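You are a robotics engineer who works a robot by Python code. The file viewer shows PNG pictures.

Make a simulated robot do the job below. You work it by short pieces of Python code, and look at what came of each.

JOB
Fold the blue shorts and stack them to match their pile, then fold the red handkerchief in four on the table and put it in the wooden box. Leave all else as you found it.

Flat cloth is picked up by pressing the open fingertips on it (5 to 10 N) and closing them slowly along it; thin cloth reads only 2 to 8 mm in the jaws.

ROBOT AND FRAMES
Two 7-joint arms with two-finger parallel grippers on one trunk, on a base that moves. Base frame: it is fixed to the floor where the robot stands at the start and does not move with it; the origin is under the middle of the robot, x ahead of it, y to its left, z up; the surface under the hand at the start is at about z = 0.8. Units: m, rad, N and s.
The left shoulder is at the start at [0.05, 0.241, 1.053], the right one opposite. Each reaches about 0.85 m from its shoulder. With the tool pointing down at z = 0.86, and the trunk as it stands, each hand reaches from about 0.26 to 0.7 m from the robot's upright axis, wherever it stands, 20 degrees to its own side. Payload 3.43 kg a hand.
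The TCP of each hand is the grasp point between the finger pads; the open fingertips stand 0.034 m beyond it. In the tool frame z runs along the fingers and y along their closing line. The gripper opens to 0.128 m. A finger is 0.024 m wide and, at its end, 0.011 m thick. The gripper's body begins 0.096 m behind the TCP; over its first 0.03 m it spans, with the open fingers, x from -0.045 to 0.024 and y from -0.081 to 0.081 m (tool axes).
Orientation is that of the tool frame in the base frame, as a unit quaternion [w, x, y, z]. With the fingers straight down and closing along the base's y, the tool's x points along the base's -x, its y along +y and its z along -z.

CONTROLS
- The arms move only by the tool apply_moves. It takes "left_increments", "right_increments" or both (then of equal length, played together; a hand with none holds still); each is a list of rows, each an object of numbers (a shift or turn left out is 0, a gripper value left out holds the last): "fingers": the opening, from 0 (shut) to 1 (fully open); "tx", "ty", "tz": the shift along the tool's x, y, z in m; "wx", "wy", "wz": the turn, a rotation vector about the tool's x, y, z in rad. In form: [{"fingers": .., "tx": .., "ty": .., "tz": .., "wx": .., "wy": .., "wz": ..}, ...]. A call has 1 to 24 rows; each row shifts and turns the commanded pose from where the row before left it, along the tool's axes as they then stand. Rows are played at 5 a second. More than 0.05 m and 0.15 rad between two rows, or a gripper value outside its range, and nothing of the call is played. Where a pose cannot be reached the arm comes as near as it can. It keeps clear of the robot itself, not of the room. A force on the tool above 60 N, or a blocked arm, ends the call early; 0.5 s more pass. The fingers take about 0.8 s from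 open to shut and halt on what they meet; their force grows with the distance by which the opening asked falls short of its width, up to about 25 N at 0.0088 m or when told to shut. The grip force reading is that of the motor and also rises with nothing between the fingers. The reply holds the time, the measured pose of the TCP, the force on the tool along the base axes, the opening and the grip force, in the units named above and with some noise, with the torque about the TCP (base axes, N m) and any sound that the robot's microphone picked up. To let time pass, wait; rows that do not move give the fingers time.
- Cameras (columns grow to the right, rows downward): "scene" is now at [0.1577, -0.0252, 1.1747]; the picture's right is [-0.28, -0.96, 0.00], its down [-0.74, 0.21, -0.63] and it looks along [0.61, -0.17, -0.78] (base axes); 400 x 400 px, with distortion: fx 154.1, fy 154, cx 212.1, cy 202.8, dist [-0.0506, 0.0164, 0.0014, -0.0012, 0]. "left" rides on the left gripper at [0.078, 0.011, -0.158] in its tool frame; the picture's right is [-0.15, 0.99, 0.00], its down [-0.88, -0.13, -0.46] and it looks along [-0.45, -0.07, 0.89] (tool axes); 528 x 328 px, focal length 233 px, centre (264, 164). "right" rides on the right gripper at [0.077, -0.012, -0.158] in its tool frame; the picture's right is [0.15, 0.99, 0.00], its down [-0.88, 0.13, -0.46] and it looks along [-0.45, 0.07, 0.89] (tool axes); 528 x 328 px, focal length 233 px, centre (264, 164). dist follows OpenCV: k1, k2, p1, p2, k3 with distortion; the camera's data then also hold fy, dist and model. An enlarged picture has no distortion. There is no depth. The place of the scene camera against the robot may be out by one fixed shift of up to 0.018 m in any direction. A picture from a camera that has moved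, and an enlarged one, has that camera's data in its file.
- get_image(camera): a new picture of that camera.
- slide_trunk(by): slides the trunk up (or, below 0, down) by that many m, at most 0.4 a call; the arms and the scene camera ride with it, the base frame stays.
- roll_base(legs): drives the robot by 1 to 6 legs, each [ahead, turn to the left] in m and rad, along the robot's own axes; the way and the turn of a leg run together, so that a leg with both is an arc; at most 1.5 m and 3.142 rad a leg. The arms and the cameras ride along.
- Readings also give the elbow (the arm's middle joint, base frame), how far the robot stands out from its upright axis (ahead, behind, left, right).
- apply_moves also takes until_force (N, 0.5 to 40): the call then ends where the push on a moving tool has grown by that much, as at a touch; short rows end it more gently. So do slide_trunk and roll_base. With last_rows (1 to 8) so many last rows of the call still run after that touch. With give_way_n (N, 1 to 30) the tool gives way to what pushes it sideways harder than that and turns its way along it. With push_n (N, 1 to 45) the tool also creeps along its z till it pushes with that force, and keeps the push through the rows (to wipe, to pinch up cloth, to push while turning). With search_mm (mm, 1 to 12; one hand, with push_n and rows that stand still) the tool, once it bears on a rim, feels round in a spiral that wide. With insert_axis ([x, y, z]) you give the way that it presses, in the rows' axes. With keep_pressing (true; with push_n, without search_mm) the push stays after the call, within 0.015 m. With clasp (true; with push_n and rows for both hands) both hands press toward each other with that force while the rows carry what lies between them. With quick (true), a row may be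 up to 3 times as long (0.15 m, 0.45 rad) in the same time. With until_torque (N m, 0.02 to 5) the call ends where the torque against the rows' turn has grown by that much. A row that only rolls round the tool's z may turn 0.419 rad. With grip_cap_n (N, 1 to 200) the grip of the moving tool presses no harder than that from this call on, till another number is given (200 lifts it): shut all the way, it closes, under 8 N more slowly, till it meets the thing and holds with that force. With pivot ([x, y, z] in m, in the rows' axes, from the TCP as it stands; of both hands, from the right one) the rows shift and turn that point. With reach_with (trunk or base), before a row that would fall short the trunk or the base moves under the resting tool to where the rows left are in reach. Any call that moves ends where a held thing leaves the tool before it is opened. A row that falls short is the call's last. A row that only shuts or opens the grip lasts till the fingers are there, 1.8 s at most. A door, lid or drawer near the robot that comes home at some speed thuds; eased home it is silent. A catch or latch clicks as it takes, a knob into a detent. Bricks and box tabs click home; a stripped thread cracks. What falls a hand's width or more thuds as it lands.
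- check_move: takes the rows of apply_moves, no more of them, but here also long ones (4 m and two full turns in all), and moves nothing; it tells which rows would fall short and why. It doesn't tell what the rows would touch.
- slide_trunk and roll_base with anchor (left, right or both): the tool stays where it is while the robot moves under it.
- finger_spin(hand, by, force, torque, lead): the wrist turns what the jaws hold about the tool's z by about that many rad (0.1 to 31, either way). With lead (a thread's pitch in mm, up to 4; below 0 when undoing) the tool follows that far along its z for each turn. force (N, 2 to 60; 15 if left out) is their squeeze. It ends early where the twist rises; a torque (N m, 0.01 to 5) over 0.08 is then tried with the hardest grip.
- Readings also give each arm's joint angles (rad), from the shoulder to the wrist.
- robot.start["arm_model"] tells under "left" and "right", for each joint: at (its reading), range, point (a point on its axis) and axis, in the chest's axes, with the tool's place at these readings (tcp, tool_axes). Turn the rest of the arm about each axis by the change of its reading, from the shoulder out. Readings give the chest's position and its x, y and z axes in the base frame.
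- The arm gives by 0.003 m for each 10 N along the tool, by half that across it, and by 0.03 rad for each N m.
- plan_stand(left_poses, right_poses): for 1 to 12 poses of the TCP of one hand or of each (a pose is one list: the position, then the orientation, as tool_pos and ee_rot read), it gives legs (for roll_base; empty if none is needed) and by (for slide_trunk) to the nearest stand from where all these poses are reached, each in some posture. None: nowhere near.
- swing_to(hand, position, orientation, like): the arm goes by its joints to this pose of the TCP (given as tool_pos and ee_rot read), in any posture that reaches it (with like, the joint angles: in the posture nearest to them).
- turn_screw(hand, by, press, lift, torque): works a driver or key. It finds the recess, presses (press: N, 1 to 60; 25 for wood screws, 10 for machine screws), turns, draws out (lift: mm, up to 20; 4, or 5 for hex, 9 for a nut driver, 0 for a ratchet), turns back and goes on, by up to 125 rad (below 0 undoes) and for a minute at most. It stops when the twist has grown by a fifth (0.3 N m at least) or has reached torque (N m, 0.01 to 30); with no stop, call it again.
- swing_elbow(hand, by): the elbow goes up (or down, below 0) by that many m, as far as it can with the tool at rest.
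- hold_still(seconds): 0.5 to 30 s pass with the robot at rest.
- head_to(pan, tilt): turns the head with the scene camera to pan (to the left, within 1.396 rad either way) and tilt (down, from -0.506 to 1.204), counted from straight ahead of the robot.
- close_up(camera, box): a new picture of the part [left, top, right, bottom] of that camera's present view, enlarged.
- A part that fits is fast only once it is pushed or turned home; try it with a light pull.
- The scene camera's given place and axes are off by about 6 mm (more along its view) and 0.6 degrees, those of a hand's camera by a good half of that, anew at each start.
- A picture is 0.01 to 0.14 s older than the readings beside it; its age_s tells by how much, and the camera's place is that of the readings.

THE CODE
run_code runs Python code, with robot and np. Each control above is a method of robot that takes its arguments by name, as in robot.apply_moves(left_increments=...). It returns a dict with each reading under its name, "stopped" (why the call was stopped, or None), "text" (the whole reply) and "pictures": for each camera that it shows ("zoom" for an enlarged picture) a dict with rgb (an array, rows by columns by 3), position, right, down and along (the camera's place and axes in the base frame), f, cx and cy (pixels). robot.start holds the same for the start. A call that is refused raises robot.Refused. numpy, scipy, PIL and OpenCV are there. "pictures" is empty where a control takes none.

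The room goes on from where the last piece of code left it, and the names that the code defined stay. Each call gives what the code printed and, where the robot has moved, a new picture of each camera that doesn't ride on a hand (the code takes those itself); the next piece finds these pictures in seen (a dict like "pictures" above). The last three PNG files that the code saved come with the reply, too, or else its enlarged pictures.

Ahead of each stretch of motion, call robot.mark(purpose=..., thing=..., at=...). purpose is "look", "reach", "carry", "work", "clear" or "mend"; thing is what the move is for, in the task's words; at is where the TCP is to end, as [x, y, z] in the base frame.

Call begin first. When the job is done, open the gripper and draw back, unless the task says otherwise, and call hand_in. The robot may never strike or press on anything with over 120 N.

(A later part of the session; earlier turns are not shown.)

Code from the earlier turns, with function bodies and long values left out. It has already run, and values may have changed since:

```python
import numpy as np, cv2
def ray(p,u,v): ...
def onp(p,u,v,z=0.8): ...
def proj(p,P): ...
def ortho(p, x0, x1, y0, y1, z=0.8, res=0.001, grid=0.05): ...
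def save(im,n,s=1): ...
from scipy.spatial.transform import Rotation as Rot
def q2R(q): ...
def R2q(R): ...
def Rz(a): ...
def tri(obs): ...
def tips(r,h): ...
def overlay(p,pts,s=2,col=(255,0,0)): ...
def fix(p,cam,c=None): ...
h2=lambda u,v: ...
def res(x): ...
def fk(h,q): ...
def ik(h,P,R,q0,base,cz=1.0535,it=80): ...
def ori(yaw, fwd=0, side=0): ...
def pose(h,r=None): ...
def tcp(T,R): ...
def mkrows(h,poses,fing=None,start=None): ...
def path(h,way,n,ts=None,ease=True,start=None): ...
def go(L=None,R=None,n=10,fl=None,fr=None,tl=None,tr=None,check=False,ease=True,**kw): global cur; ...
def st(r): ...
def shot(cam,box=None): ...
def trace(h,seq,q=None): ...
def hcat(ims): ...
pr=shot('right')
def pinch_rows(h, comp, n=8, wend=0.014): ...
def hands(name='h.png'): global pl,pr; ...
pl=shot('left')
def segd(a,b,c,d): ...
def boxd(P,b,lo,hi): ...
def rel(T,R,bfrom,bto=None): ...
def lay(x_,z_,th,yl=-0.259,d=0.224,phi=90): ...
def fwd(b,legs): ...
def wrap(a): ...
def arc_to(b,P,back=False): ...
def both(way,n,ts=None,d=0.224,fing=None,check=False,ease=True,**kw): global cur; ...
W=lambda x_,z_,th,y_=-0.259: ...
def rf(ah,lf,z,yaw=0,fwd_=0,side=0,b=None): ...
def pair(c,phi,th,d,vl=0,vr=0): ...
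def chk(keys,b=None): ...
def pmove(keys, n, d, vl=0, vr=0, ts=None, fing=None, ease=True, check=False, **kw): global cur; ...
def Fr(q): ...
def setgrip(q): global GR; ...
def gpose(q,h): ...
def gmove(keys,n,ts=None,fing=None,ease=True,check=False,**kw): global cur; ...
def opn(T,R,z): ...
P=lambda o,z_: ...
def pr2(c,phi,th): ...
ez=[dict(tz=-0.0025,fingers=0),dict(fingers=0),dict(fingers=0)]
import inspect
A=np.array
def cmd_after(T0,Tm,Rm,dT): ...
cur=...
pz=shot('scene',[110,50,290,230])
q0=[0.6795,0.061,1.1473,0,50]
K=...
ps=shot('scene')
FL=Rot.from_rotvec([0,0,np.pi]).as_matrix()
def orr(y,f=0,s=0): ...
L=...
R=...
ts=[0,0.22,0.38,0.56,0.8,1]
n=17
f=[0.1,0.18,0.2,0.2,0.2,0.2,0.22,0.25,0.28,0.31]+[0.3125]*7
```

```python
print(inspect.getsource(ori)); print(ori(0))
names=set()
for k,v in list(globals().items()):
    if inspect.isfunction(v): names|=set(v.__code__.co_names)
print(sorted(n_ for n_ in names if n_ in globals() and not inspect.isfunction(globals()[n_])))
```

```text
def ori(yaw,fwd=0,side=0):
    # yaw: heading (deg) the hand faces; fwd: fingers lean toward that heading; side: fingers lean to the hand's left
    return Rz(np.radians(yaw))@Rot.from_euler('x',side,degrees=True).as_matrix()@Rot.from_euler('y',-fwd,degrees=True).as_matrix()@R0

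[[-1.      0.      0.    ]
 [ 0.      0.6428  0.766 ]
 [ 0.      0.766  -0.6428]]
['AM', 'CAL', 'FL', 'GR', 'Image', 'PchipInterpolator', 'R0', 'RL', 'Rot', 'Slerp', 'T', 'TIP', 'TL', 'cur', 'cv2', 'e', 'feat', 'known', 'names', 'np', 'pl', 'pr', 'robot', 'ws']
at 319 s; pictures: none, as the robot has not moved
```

```python
R0=np.diag([-1.,1.,-1.])
print(ori(0,0,27).round(3),pose('left')[1].round(3),orr(0,0,27).round(3),pose('right')[1].round(3))
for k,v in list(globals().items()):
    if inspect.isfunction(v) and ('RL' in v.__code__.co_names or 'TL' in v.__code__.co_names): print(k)
L=[(A([0.5316,-0.271,0.816]),ori(0,0,26)),(A([0.5316,-0.276,0.832]),ori(0,0,22)),(A([0.531,-0.25,0.868]),ori(0,0,14)),(A([0.531,-0.175,0.862]),ori(-1,0,3)),(A([0.531,-0.143,0.828]),ori(-1.5))]
R=[(A([0.829,-0.270,0.816]),orr(0,0,26)),(A([0.829,-0.275,0.832]),orr(0,0,22)),(A([0.827,-0.25,0.868]),orr(0,0,14)),(A([0.825,-0.18,0.862]),orr(-1,0,3)),(A([0.824,-0.151,0.828]),orr(-1.5))]
def go2(L=None,R=None,n=10,fl=None,fr=None,tl=None,tr=None,ease=True,**kw):
    global cur
    args={}
    for h,way,f,ts in (('left',L,fl,tl),('right',R,fr,tr)):
        if way is None: continue
        ps=path(h,way,n,ts,ease)
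        if f is not None and np.isscalar(f):
            f0=cur[h+'_grip_width']/0.128; f=list(np.linspace(f0,f,max(2,n//2)+1)[1:])+[f]*(n-max(2,n//2)); f=f[:n]
        args[h+'_increments']=mkrows(h,ps,f)
    t=robot.check_move(**args)['text']; print(t)
    if t.startswith('every row'):
        cur=robot.apply_moves(**args,**kw); st(cur); return True
if go2(L,R,n=n,fl=f,fr=f,tl=ts,tr=ts,ease=False):
    hands()
    ps=shot('scene',[120,165,290,285])
    save(ortho(ps,0.47,0.89,-0.34,0.08,0.802,0.0006),'o.png')
    save(np.vstack([np.array(ortho(pr,0.68,0.89,-0.34,0.08,0.802,0.0006)),np.array(ortho(pl,0.47,0.68,-0.34,0.08,0.802,0.0006))]),'o2.png')
```

```text
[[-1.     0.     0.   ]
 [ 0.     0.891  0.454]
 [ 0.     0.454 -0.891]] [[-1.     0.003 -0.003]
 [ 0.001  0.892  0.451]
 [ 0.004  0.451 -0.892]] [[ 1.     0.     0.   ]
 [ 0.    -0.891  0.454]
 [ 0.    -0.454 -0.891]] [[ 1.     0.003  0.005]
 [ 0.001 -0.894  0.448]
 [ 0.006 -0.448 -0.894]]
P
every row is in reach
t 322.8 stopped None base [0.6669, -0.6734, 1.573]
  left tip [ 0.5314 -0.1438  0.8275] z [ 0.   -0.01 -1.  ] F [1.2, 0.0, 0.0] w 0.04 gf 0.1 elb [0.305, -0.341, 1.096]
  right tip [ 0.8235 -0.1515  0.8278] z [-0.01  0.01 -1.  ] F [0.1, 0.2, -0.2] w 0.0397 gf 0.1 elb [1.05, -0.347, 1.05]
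at 323 s; pictures: scene, h.png, o.png, o2.png
```

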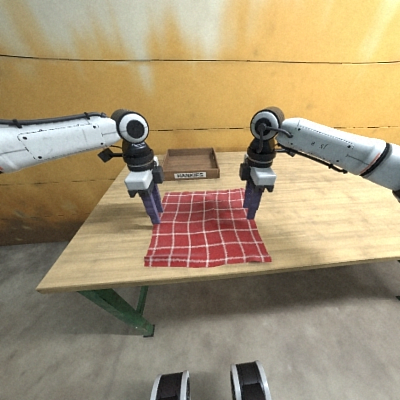

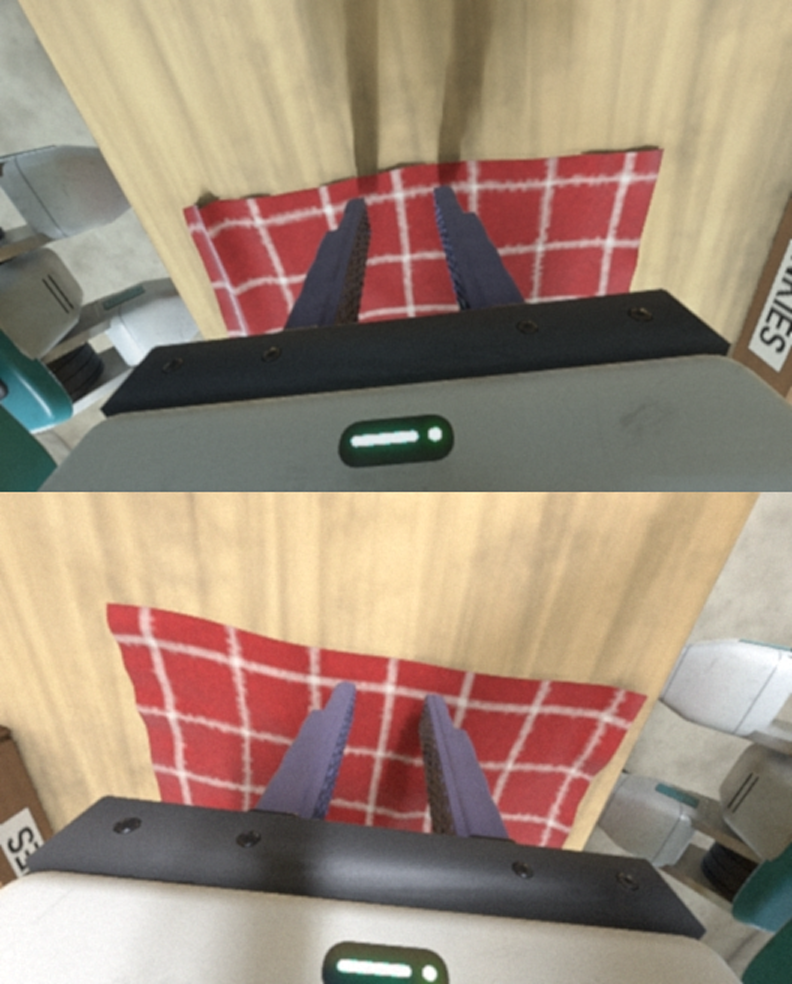

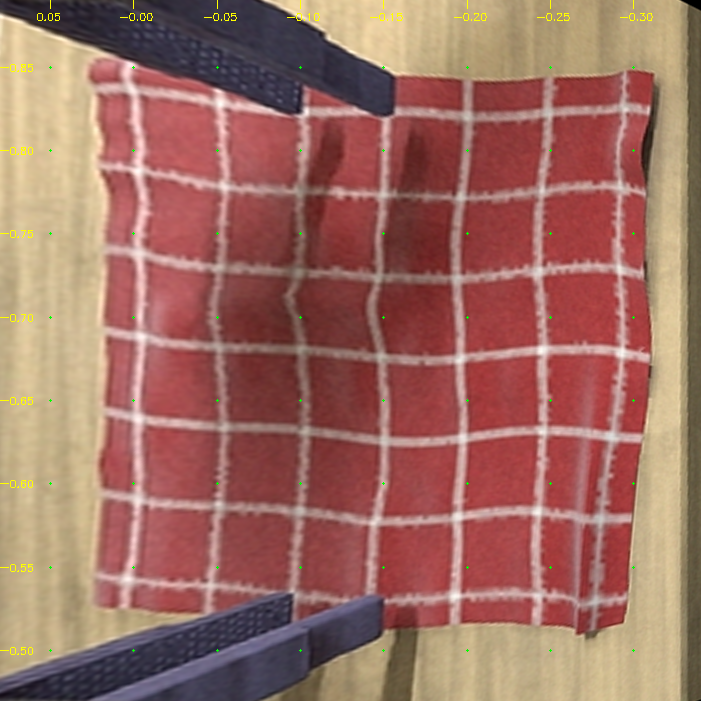

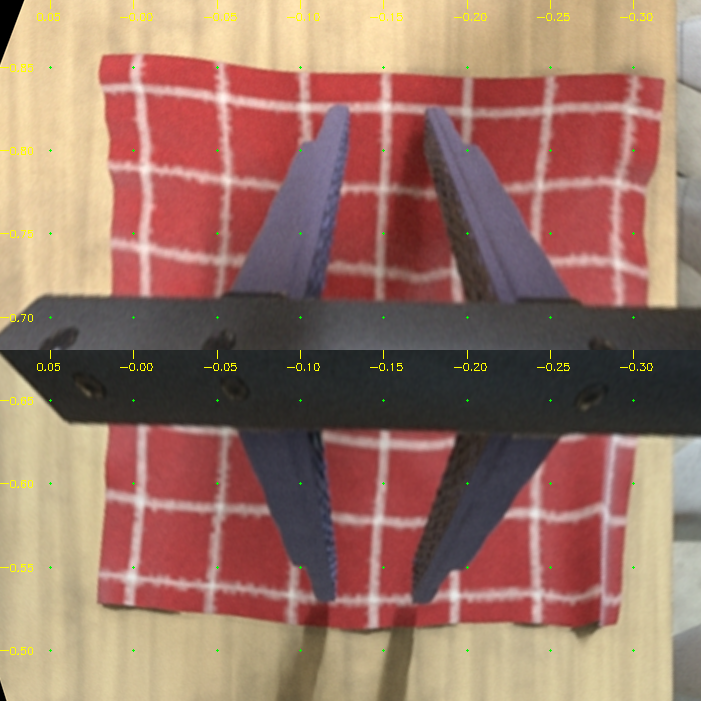

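```python
robot.mark(purpose='reach',thing='red handkerchief',at=[0.68,-0.146,0.836])
go2([(A([0.531,-0.1415,0.8035]),ori(-1.5))],[(A([0.826,-0.1495,0.8035]),orr(-1.5))],n=4)
cur=robot.apply_moves(left_increments=[{}]*4,right_increments=[{}]*4,push_n=6); st(cur)
cur=robot.apply_moves(left_increments=pinch_rows('left',0,8),right_increments=pinch_rows('right',0,8),push_n=6); st(cur)
if max(cur['left_grip_width'],cur['right_grip_width'])>0.003:
    cur=robot.apply_moves(left_increments=ez,right_increments=ez); st(cur)
hands()
ps=shot('scene',[120,165,290,285])
save(ortho(ps,0.47,0.89,-0.34,0.08,0.802,0.0006),'o.png')
save(np.vstack([np.array(ortho(pr,0.68,0.89,-0.34,0.08,0.802,0.0006)),np.array(ortho(pl,0.47,0.68,-0.34,0.08,0.802,0.0006))]),'o2.png')
```

```text
every row is in reach
t 324.0 stopped None base [0.6669, -0.6733, 1.573]
  left tip [ 0.5306 -0.1406  0.8036] z [ 0.    0.01 -1.  ] F [1.2, -0.3, 1.8] w 0.04 gf 0.1 elb [0.304, -0.34, 1.084]
  right tip [ 0.8266 -0.1495  0.8033] z [-0. -0. -1.] F [0.3, 0.2, -0.6] w 0.0397 gf 0.0 elb [1.05, -0.347, 1.039]
t 325.1 stopped None base [0.6669, -0.6733, 1.573]
  left tip [ 0.5307 -0.1407  0.8025] z [ 0.    0.01 -1.  ] F [0.9, 0.0, 7.9] w 0.04 gf 0.0 elb [0.304, -0.34, 1.083]
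  right tip [ 0.8265 -0.1495  0.8011] z [ 0. -0. -1.] F [-0.5, 0.2, 6.0] w 0.0397 gf 0.0 elb [1.05, -0.347, 1.038]
t 339.9 stopped None base [0.6669, -0.6734, 1.573]
  left tip [ 0.5309 -0.1411  0.8024] z [ 0.  0. -1.] F [0.4, -1.6, 6.2] w 0.002 gf 25.2 elb [0.305, -0.339, 1.081]
  right tip [ 0.826  -0.1495  0.8011] z [ 0.  0. -1.] F [0.8, 1.1, 7.2] w 0.002 gf 25.0 elb [1.05, -0.347, 1.037]
at 340 s; pictures: scene, h.png, o.png, o2.png
```

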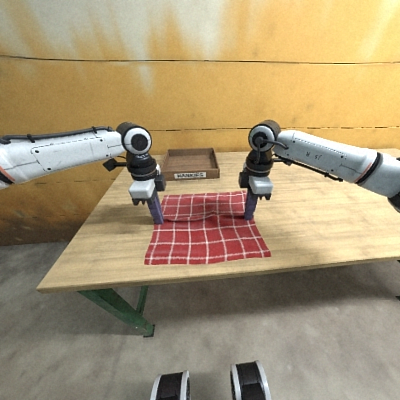

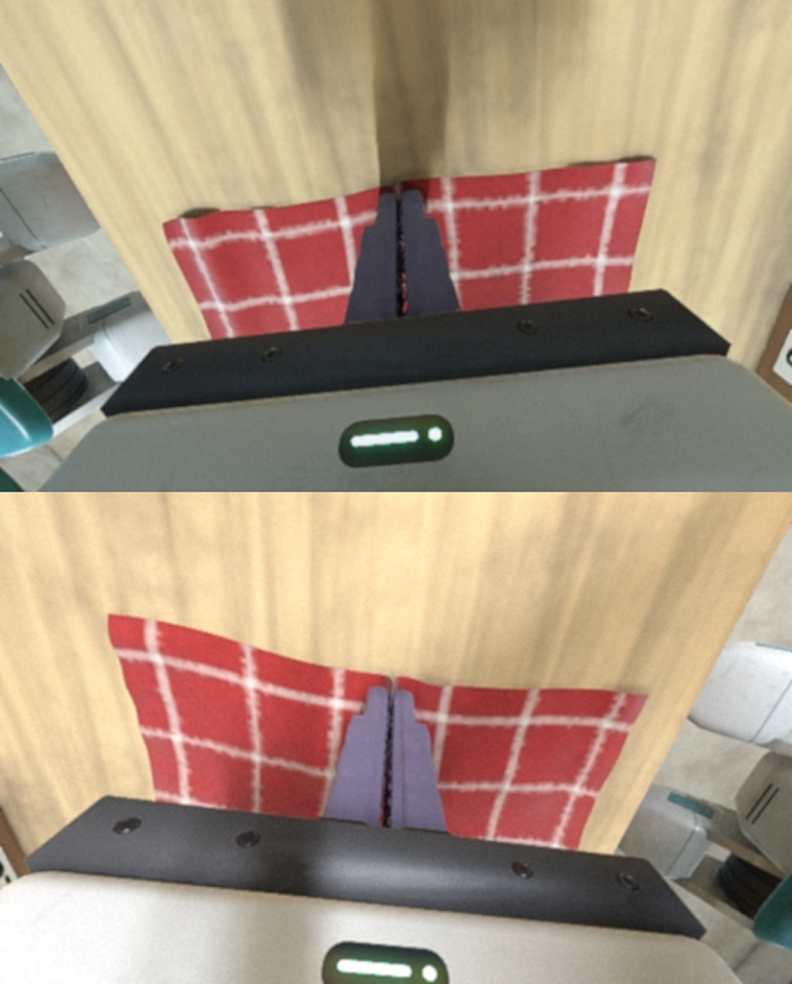

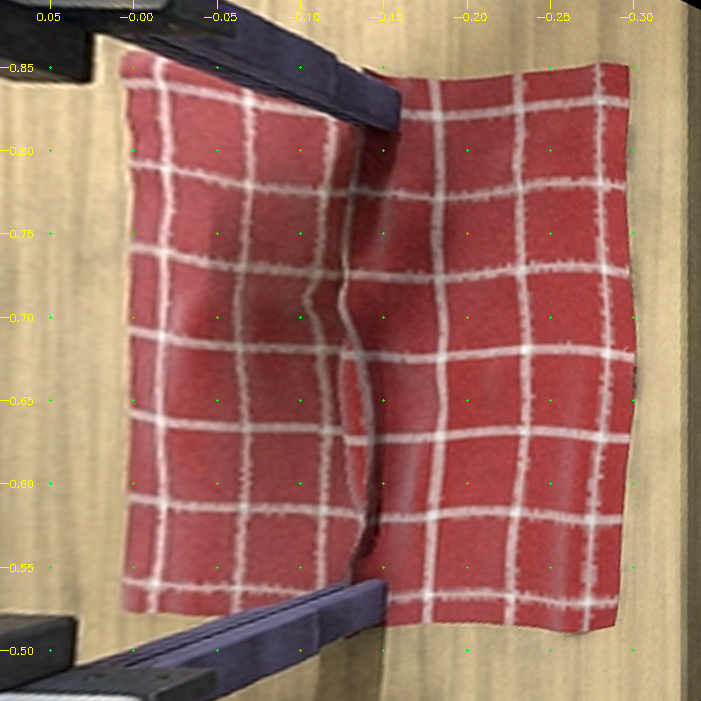

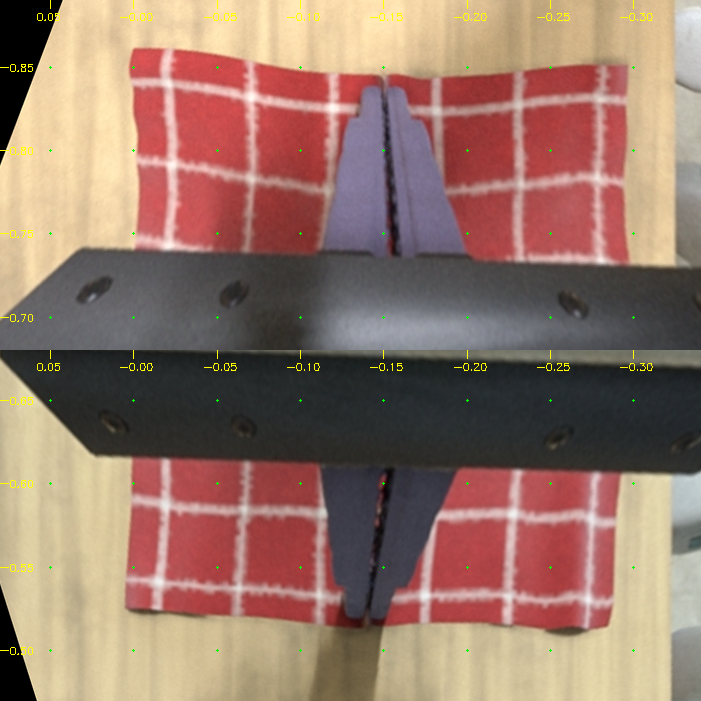

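```python
robot.mark(purpose='work',thing='red handkerchief',at=[0.68,-0.04,1.0])
q0=[0.6785,-0.1453,0.8018,-1.6,0]
setgrip(q0); print(GR)
GR['left']=(A([-0.1497,0,0]),np.diag([-1.,1,-1])); GR['right']=(A([0.1497,0,0]),np.diag([1.,-1,-1]))
K=[q0,[0.679,-0.138,0.88,-1,8],[0.68,-0.08,0.958,0,28],[0.68,-0.015,0.978,0,42]]
gmove(K,14)
hands()
pz=shot('scene',[130,110,270,250])
save(pz['rgb'],'z.png',1.7)
```

```text
{'left': (array([-0.1477,  0.0001,  0.0006]), array([[-1.    ,  0.0001, -0.0001],
       [ 0.0001,  1.    ,  0.004 ],
       [ 0.0001,  0.004 , -1.    ]])), 'right': (array([ 0.1475, -0.    , -0.0007]), array([[ 1.    , -0.0061,  0.002 ],
       [-0.0061, -1.    ,  0.004 ],
       [ 0.0019, -0.004 , -1.    ]]))}
every row is in reach
t 343.2 stopped None base [0.6669, -0.6733, 1.573]
  left tip [ 0.5299 -0.0148  0.9761] z [-0.    0.67 -0.74] F [0.6, -0.1, 0.4] w 0.002 gf 24.8 elb [0.283, -0.362, 1.141]
  right tip [ 0.8295 -0.0133  0.9733] z [-0.01  0.66 -0.75] F [0.7, -1.8, 0.0] w 0.002 gf 24.6 elb [1.066, -0.358, 1.088]
at 344 s; pictures: scene, h.png, z.png
```

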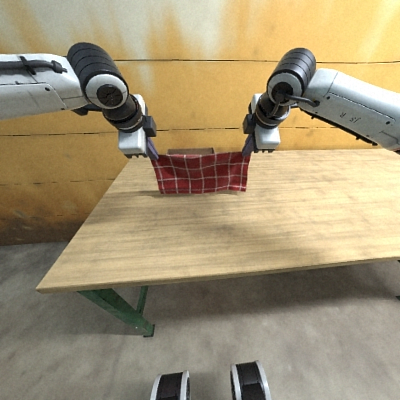

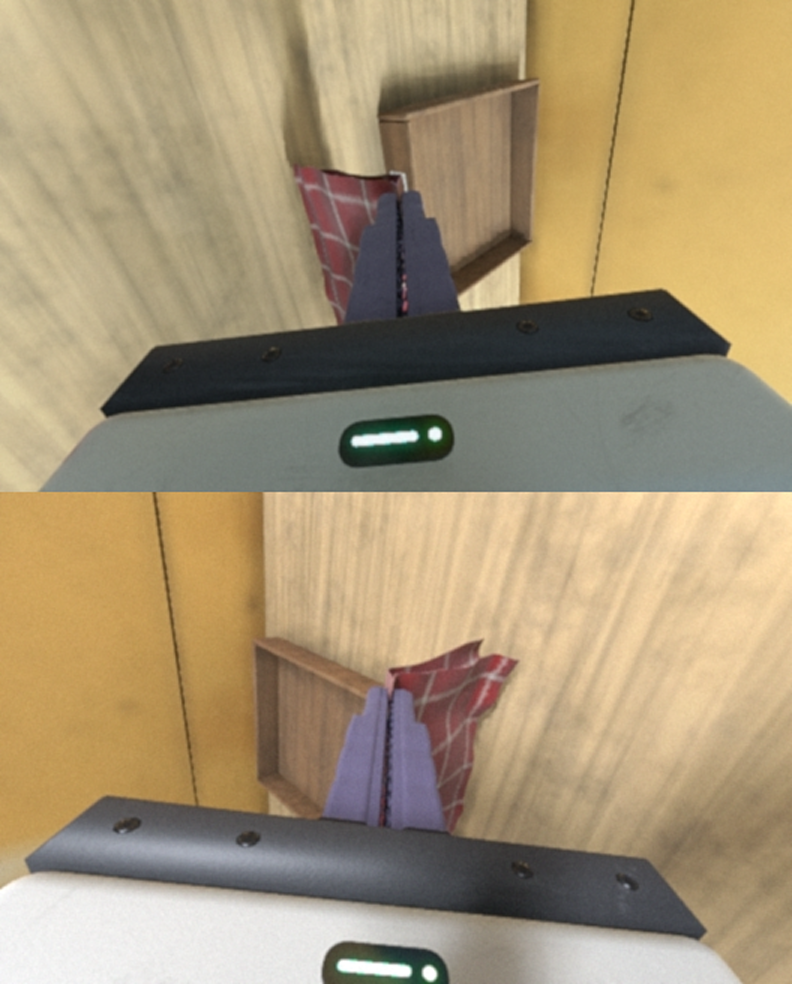

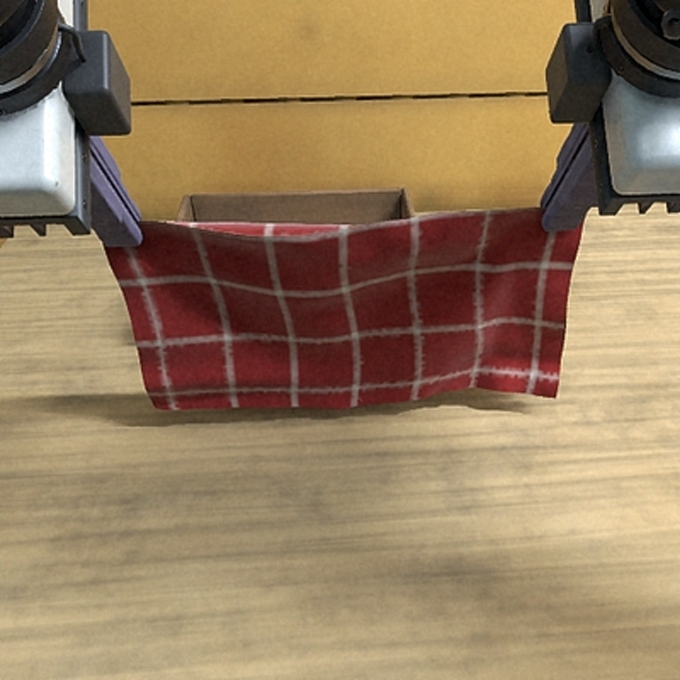

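```python
robot.mark(purpose='work',thing='red handkerchief',at=[0.68,-0.25,0.845])
GR['left']=(A([-0.1512,0,0]),np.diag([-1.,1,-1])); GR['right']=(A([0.1512,0,0]),np.diag([1.,-1,-1]))
K=[[0.68,-0.014,0.975,0,42],[0.68,-0.035,0.944,0,42],[0.68,-0.115,0.928,0,42],[0.68,-0.19,0.865,0,42],[0.68,-0.228,0.819,0,40]]
gmove(K,18)
hands()
ps=shot('scene',[120,165,290,285])
save(ortho(ps,0.47,0.89,-0.30,0.02,0.802,0.0006),'o.png')
save(np.vstack([np.array(ortho(pr,0.68,0.89,-0.30,0.02,0.802,0.0006)),np.array(ortho(pl,0.47,0.68,-0.30,0.02,0.802,0.0006))]),'o2.png')
```

```text
every row is in reach
t 348.4 stopped None base [0.6669, -0.6733, 1.573]
  left tip [ 0.5283 -0.2281  0.8178] z [ 0.    0.65 -0.76] F [0.5, 0.2, 1.9] w 0.002 gf 25.0 elb [0.234, -0.381, 1.083]
  right tip [ 0.8305 -0.2282  0.8193] z [ 0.    0.64 -0.76] F [0.2, -1.2, 0.1] w 0.002 gf 24.6 elb [1.124, -0.418, 0.966]
at 348 s; pictures: scene, h.png, o.png, o2.png
```

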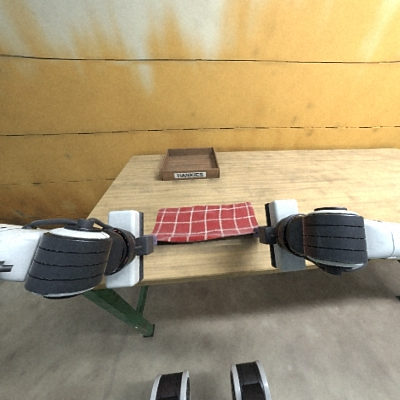

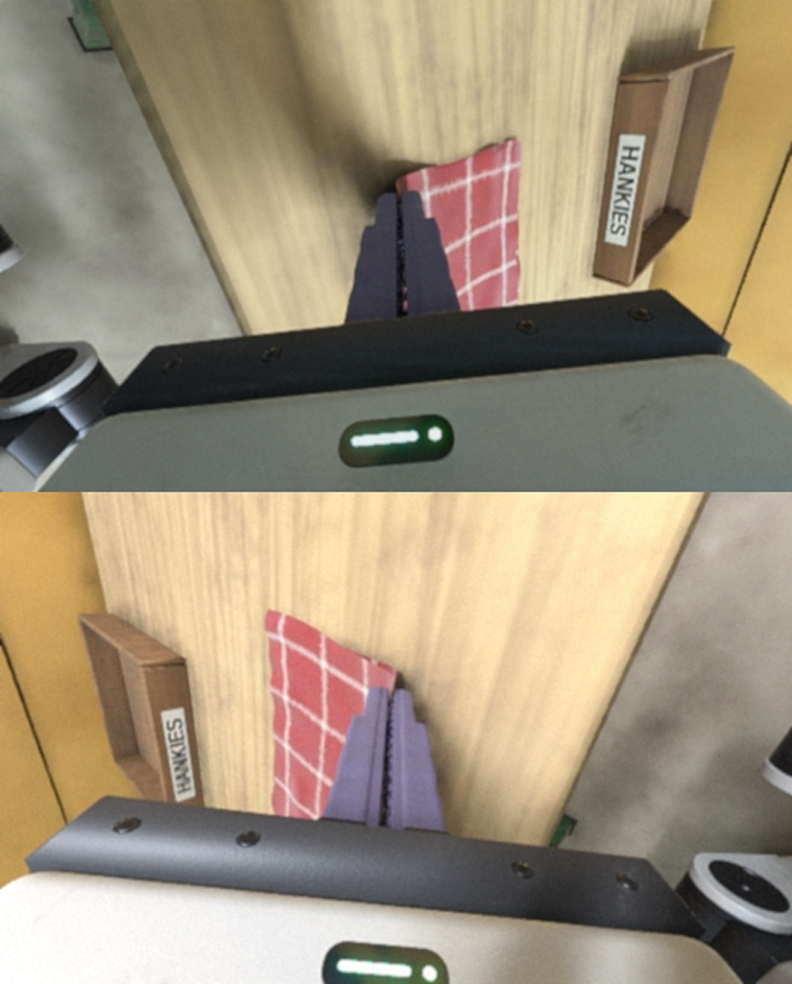

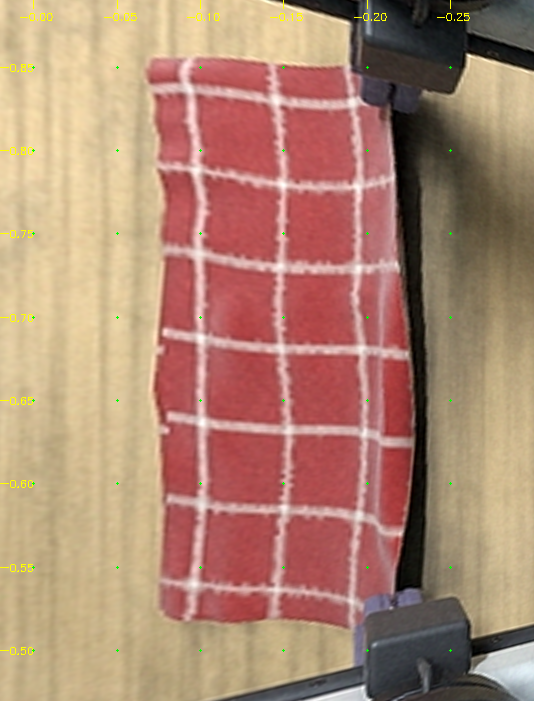

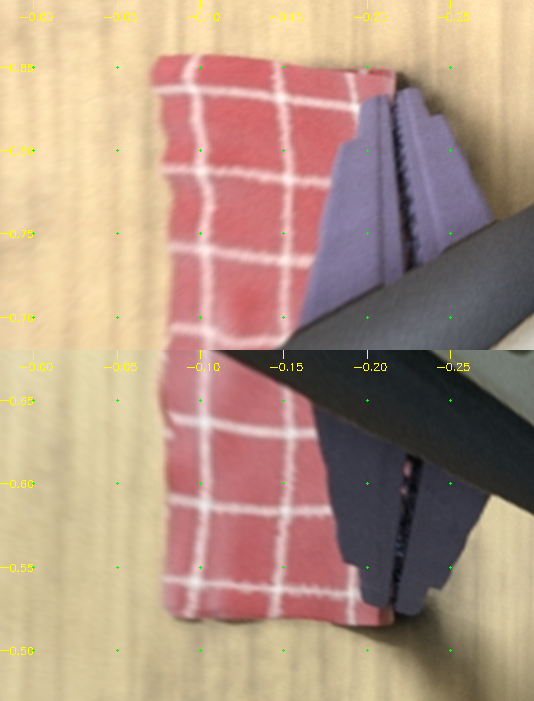

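```python
pz=shot('scene',[178,185,232,239])
save(pz['rgb'],'z.png',2)
save(ortho(pz,0.60,0.76,-0.14,-0.04,0.802,0.0002,0.01),'o.png')
pz2=shot('left',[300,110,400,210])
save(pz2['rgb'],'z2.png',1.5)
```

```text
at 348 s; pictures: z.png, o.png, z2.png
```

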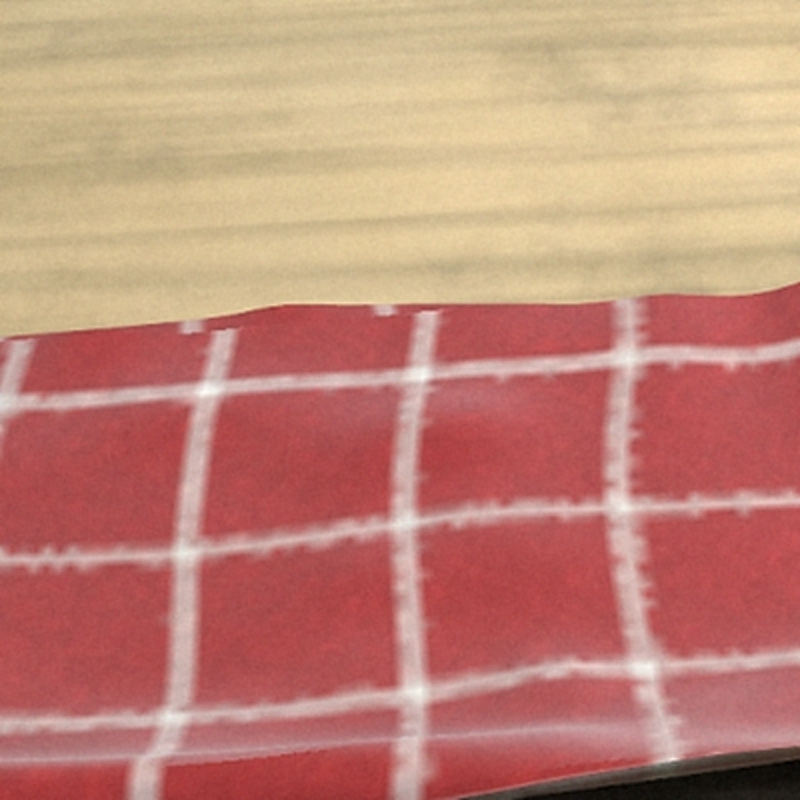

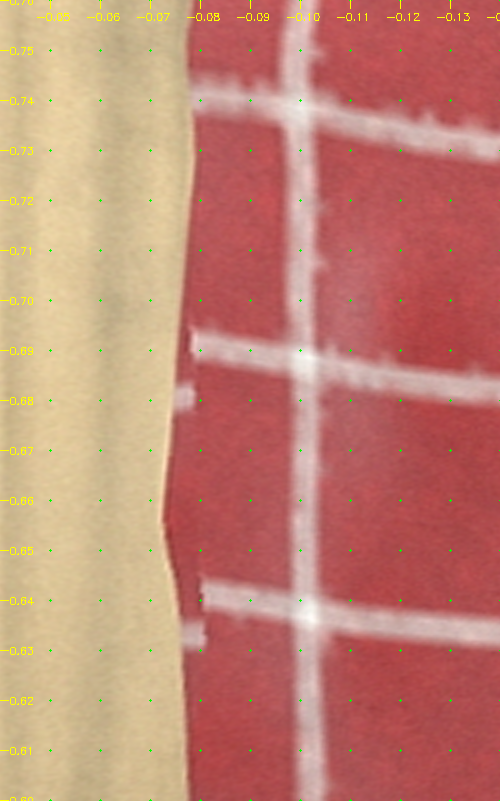

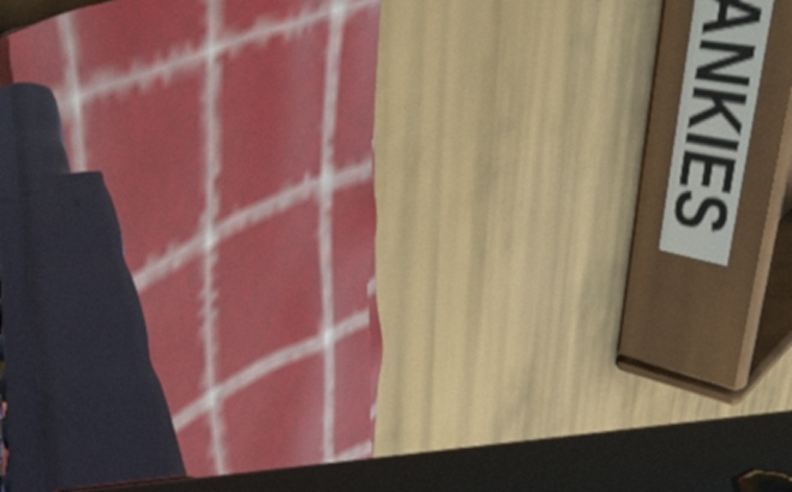

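```python
def chk2(Lw,Rw):
    return robot.check_move(left_increments=mkrows('left',Lw),right_increments=mkrows('right',Rw))['text']
def pr2(c,phi,th,d,vl,vr):
    e=Rz(np.radians(phi))[:,0]; c=np.array(c,float)
    return (c-e*d/2,ori(phi,vl,th)),(c+e*d/2,orr(phi,-vr,th))
for vl,vr in [(8,8),(12,8),(16,8),(20,8),(12,12),(24,8)]:
    Lw=[(A([0.528,-0.25,0.832]),ori(0,0,33)),(A([0.54,-0.25,0.875]),ori(10,2,24)),(A([0.61,-0.24,0.875]),ori(50,vl*0.7,10))]
    Rw=[(A([0.83,-0.25,0.832]),orr(0,0,33)),(A([0.82,-0.22,0.875]),orr(10,0,20)),(A([0.75,-0.13,0.875]),orr(50,-vr*0.7,5))]
    for q in [[0.6815,-0.157,0.83,86.4,0],[0.6815,-0.157,0.803,86.4,0],[0.70,-0.157,0.803,86.4,0],[0.70,-0.15,0.87,82,0],[0.695,-0.13,0.94,70,3],[0.68,-0.09,0.985,50,12],[0.665,-0.04,0.985,25,28],[0.65,0.0,0.98,0,42],[0.655,-0.10,0.928,0,42],[0.67,-0.21,0.819,0,40]]:
        a,b=pr2(q[:3],q[3],q[4],0.142,vl,vr); Lw.append(a); Rw.append(b)
    print(vl,vr,chk2(Lw,Rw))
```

```text
8 8 right hand would fall short: row 4, 5, 7, 8, 9 (row 4: the arm is stretched; short by 0.004 m and 0.017 rad; another posture of the arm reaches the last pose; with reach_with the robot looks for a place from which the rows are in reach)
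12 8 right hand would fall short: row 4, 5, 7, 8, 9 (row 4: the arm is stretched; short by 0.004 m and 0.017 rad; another posture of the arm reaches the last pose; with reach_with the robot looks for a place from which the rows are in reach)
16 8 right hand would fall short: row 4, 5, 7, 8, 9 (row 4: the arm is stretched; short by 0.004 m and 0.017 rad; another posture of the arm reaches the last pose; with reach_with the robot looks for a place from which the rows are in reach)
20 8 right hand would fall short: row 4, 5, 7, 8, 9 (row 4: the arm is stretched; short by 0.004 m and 0.017 rad; another posture of the arm reaches the last pose; with reach_with the robot looks for a place from which the rows are in reach)
12 12 right hand would fall short: row 4, 5, 6, 7, 8, 9 (row 4: the arm is stretched; short by 0.02 m and 0.122 rad; another posture of the arm reaches the last pose; with reach_with the robot looks for a place from which the rows are in reach)
24 8 right hand would fall short: row 4, 5, 7, 8, 9 (row 4: the arm is stretched; short by 0.004 m and 0.017 rad; another posture of the arm reaches the last pose; with reach_with the robot looks for a place from which the rows are in reach)
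at 348 s; pictures: scene
```

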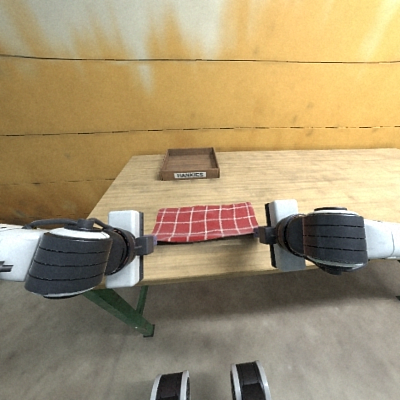

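```python
for vl,vr in [(8,8),(12,8),(16,8),(20,8),(12,12),(24,8)]:
    Lw=[(A([0.528,-0.263,0.814]),ori(0,0,28)),(A([0.528,-0.272,0.832]),ori(0,0,24)),(A([0.54,-0.27,0.875]),ori(10,2,18)),(A([0.61,-0.265,0.875]),ori(50,vl*0.7,10))]
    Rw=[(A([0.83,-0.263,0.814]),orr(0,0,28)),(A([0.83,-0.272,0.832]),orr(0,0,24)),(A([0.82,-0.25,0.875]),orr(10,0,18)),(A([0.75,-0.16,0.875]),orr(50,-vr*0.7,5))]
    for q in [[0.6815,-0.192,0.83,86.4,0],[0.6815,-0.192,0.803,86.4,0],[0.70,-0.192,0.803,86.4,0],[0.70,-0.185,0.87,82,0],[0.695,-0.165,0.94,70,3],[0.68,-0.12,0.985,50,12],[0.665,-0.05,0.985,25,28],[0.65,0.0,0.98,0,42],[0.655,-0.10,0.928,0,42],[0.67,-0.21,0.819,0,40]]:
        a,b=pr2(q[:3],q[3],q[4],0.142,vl,vr); Lw.append(a); Rw.append(b)
    print(vl,vr,chk2(Lw,Rw))
```

```text
8 8 every row is in reach
12 8 every row is in reach
16 8 every row is in reach
20 8 every row is in reach
12 12 every row is in reach
24 8 every row is in reach
at 348 s; pictures: scene
```

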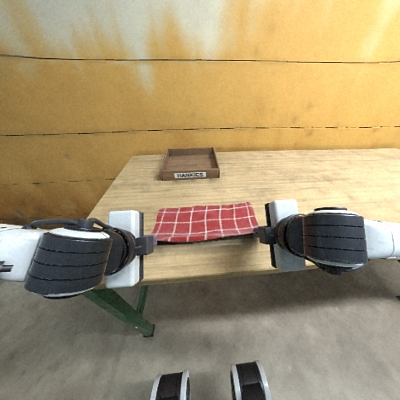

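```python
robot.mark(purpose='work',thing='red handkerchief',at=[0.68,-0.278,0.845])
K=[[0.6795,-0.228,0.8186,0,40],[0.6795,-0.262,0.8135,0,28]]
gmove(K,5)
robot.mark(purpose='clear',thing='red handkerchief',at=[0.68,-0.28,0.89])
L=[(A([0.528,-0.265,0.816]),ori(0,0,27)),(A([0.528,-0.275,0.830]),ori(0,0,24)),(A([0.532,-0.274,0.865]),ori(4,1,19))]
R=[(A([0.8305,-0.265,0.816]),orr(0,0,27)),(A([0.8305,-0.275,0.830]),orr(0,0,24)),(A([0.827,-0.268,0.865]),orr(4,0,19))]
ts=[0,0.38,0.68,1]; f=[0.09,0.15,0.16,0.16,0.16,0.16,0.18,0.2]
go2(L,R,n=8,fl=f,fr=f,tl=ts,tr=ts,ease=False)
hands()
ps=shot('scene',[130,180,280,290])
save(ortho(ps,0.47,0.89,-0.32,-0.04,0.802,0.0005),'o.png')
pz=shot('scene',[175,200,235,260])
save(ortho(pz,0.61,0.75,-0.30,-0.08,0.802,0.00025,0.01),'o2.png')
```

```text
every row is in reach
t 349.8 stopped None base [0.6669, -0.6733, 1.573]
  left tip [ 0.5282 -0.2612  0.8144] z [ 0.    0.46 -0.89] F [1.3, 0.0, 1.2] w 0.002 gf 24.5 elb [0.23, -0.386, 1.092]
  right tip [ 0.8313 -0.2619  0.8136] z [-0.    0.47 -0.88] F [-0.1, -0.4, -0.2] w 0.002 gf 25.0 elb [1.121, -0.412, 0.973]
every row is in reach
t 352.0 stopped None base [0.6669, -0.6734, 1.573]
  left tip [ 0.532  -0.275   0.8652] z [-0.01  0.33 -0.94] F [1.1, 0.5, -0.4] w 0.0261 gf 0.0 elb [0.234, -0.389, 1.123]
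  right tip [ 0.8259 -0.2685  0.8652] z [-0.02  0.32 -0.95] F [0.6, -0.5, -0.6] w 0.0258 gf 0.1 elb [1.112, -0.392, 1.017]
at 352 s; pictures: scene, h.png, o.png, o2.png
```

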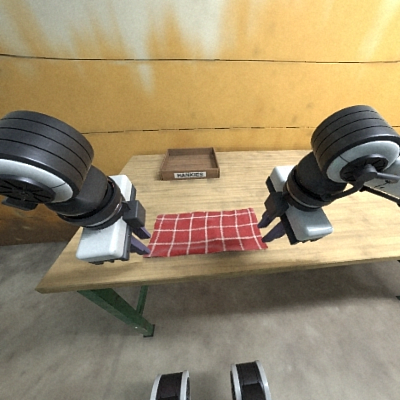

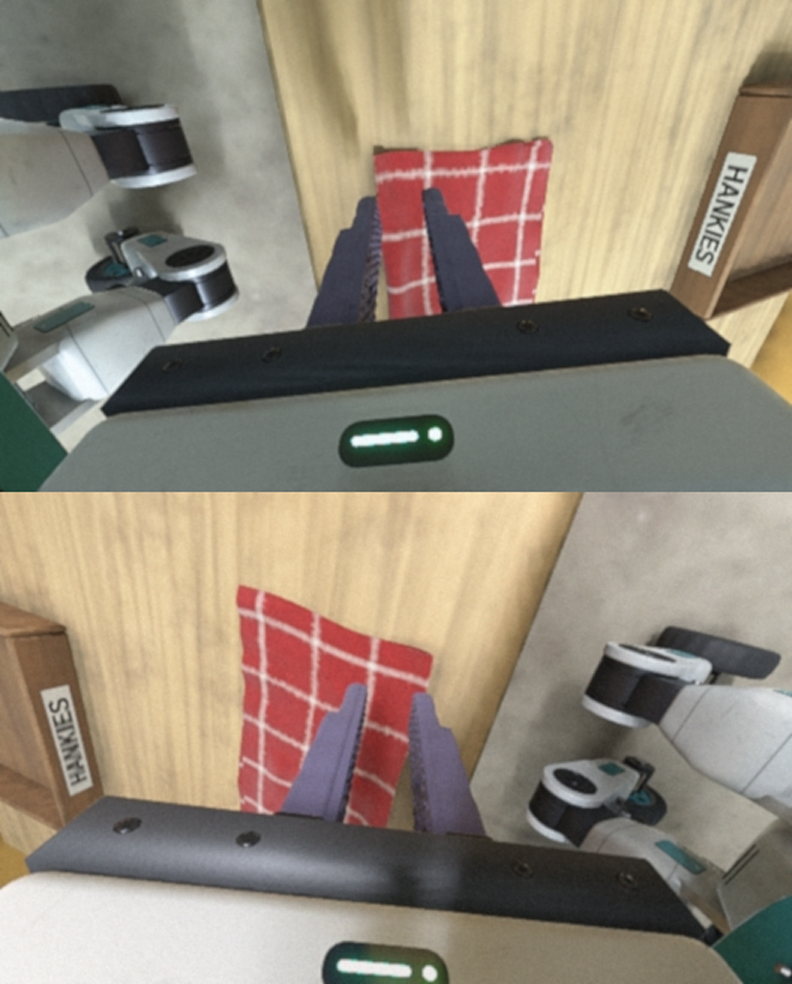

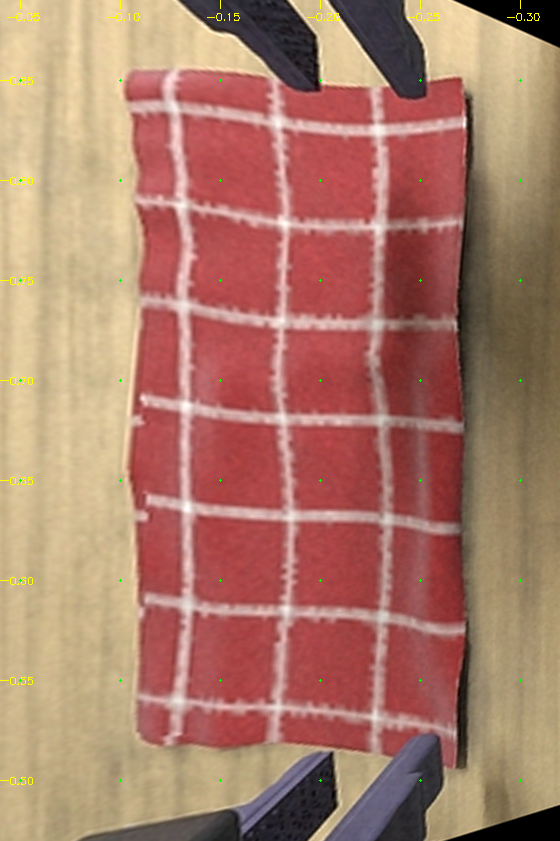

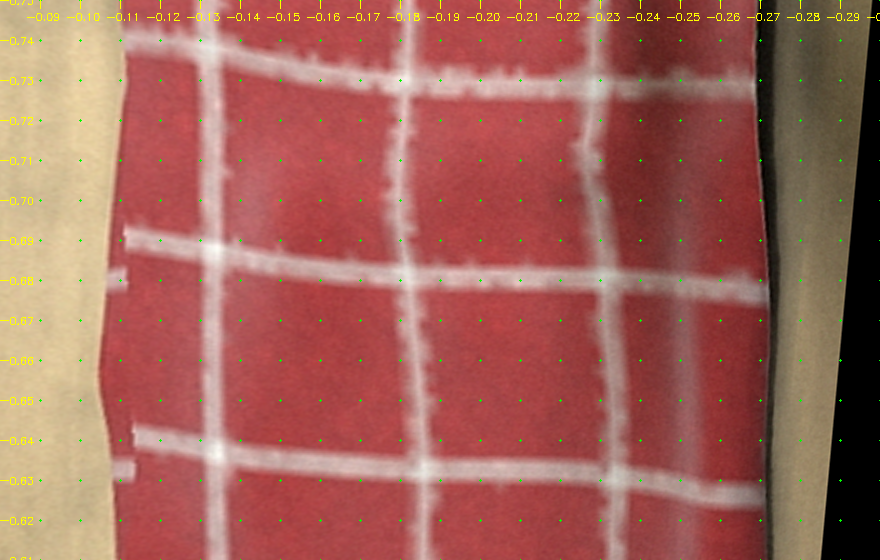

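```python
robot.mark(purpose='reach',thing='red handkerchief',at=[0.68,-0.192,0.86])
L=[(A([0.60,-0.272,0.872]),ori(45,8,8)),(A([0.665,-0.268,0.855]),ori(80,12,1)),(A([0.677,-0.267,0.828]),ori(87.3,12))]
R=[(A([0.765,-0.17,0.875]),orr(45,-2,7)),(A([0.695,-0.12,0.855]),orr(80,-7,1)),(A([0.684,-0.117,0.822]),orr(87.3,-8))]
ts=[0,0.42,0.8,1]
if go2(L,R,n=16,fl=0.045/0.128,fr=0.045/0.128,tl=ts,tr=ts):
    hands()
    pzr=shot('right',[180,50,340,210]); pzl=shot('left',[185,50,345,210])
    save(hcat([ortho(pzr,0.62,0.75,-0.16,-0.07,0.802,0.0002,0.01),ortho(pzl,0.62,0.75,-0.31,-0.22,0.802,0.0002,0.01)]),'o.png')
    pz=shot('scene',[165,190,245,270]); save(pz['rgb'],'z.png',1.7)
```

```text
every row is in reach
t 355.7 stopped None base [0.6669, -0.6733, 1.573]
  left tip [ 0.6766 -0.267   0.8274] z [ 0.01  0.21 -0.98] F [-0.6, -0.7, 1.1] w 0.0461 gf 0.0 elb [0.375, -0.324, 1.117]
  right tip [ 0.6849 -0.117   0.822 ] z [-0.   -0.13 -0.99] F [-0.2, 0.5, 0.6] w 0.0458 gf 0.1 elb [0.872, -0.314, 1.054]
at 356 s; pictures: scene, h.png, o.png, z.png
```

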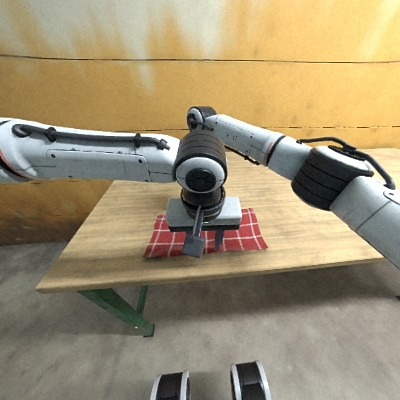

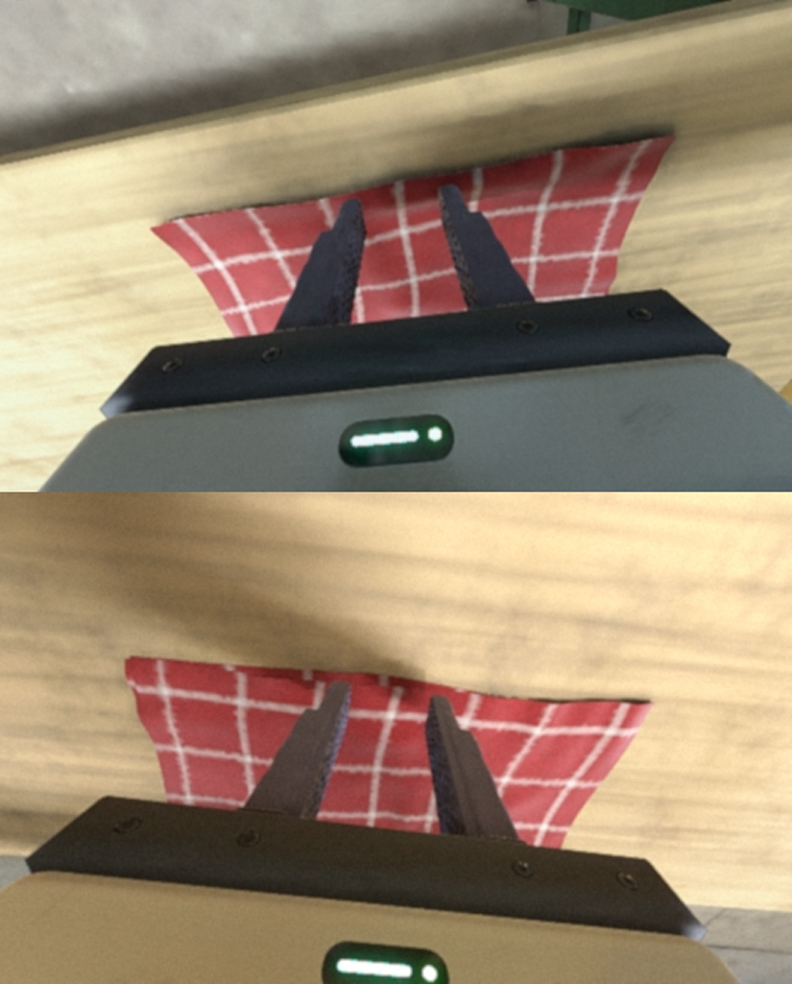

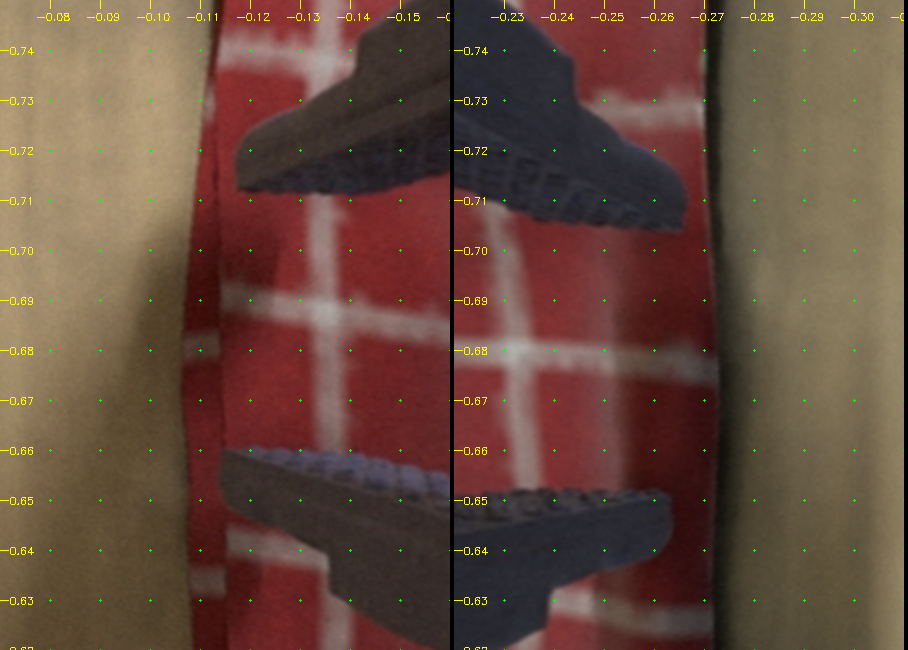

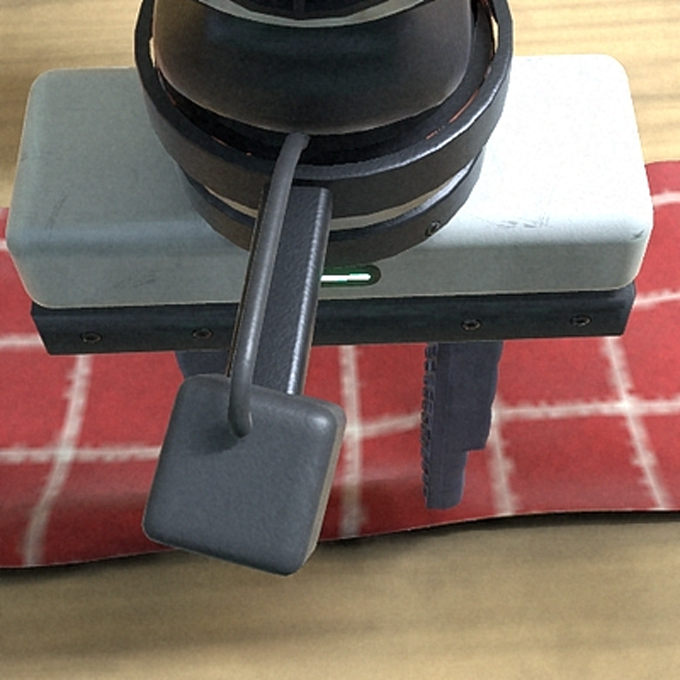

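```python
robot.mark(purpose='reach',thing='red handkerchief',at=[0.68,-0.193,0.838])
go2([(A([0.677,-0.268,0.806]),ori(87.3,11))],[(A([0.684,-0.118,0.805]),orr(87.3,-10))],n=4)
cur=robot.apply_moves(left_increments=[{}]*4,right_increments=[{}]*4,push_n=7); st(cur)
pzr=shot('right',[195,70,335,190]); pzl=shot('left',[195,70,335,190])
save(hcat([ortho(pzr,0.62,0.75,-0.16,-0.07,0.802,0.0002,0.01),ortho(pzl,0.62,0.75,-0.31,-0.22,0.802,0.0002,0.01)]),'o.png')
save(np.vstack([pzr['rgb'],pzl['rgb']]),'z.png',1.3)
```

```text
every row is in reach
t 357.5 stopped None base [0.6669, -0.6733, 1.573]
  left tip [ 0.6771 -0.2673  0.8058] z [ 0.01  0.19 -0.98] F [0.8, 0.5, 0.1] w 0.0449 gf 0.0 elb [0.375, -0.322, 1.104]
  right tip [ 0.684  -0.1176  0.805 ] z [-0.01 -0.18 -0.98] F [0.4, 0.3, -0.9] w 0.0418 gf 0.0 elb [0.858, -0.316, 1.048]
t 358.5 stopped None base [0.6669, -0.6733, 1.573]
  left tip [ 0.6773 -0.2667  0.8033] z [ 0.01  0.19 -0.98] F [-0.5, 0.2, 9.0] w 0.0452 gf 0.4 elb [0.377, -0.321, 1.102]
  right tip [ 0.6839 -0.1182  0.8029] z [-0.01 -0.17 -0.99] F [1.1, 2.3, 6.8] w 0.0449 gf 0.2 elb [0.859, -0.316, 1.046]
at 359 s; pictures: scene, o.png, z.png
```

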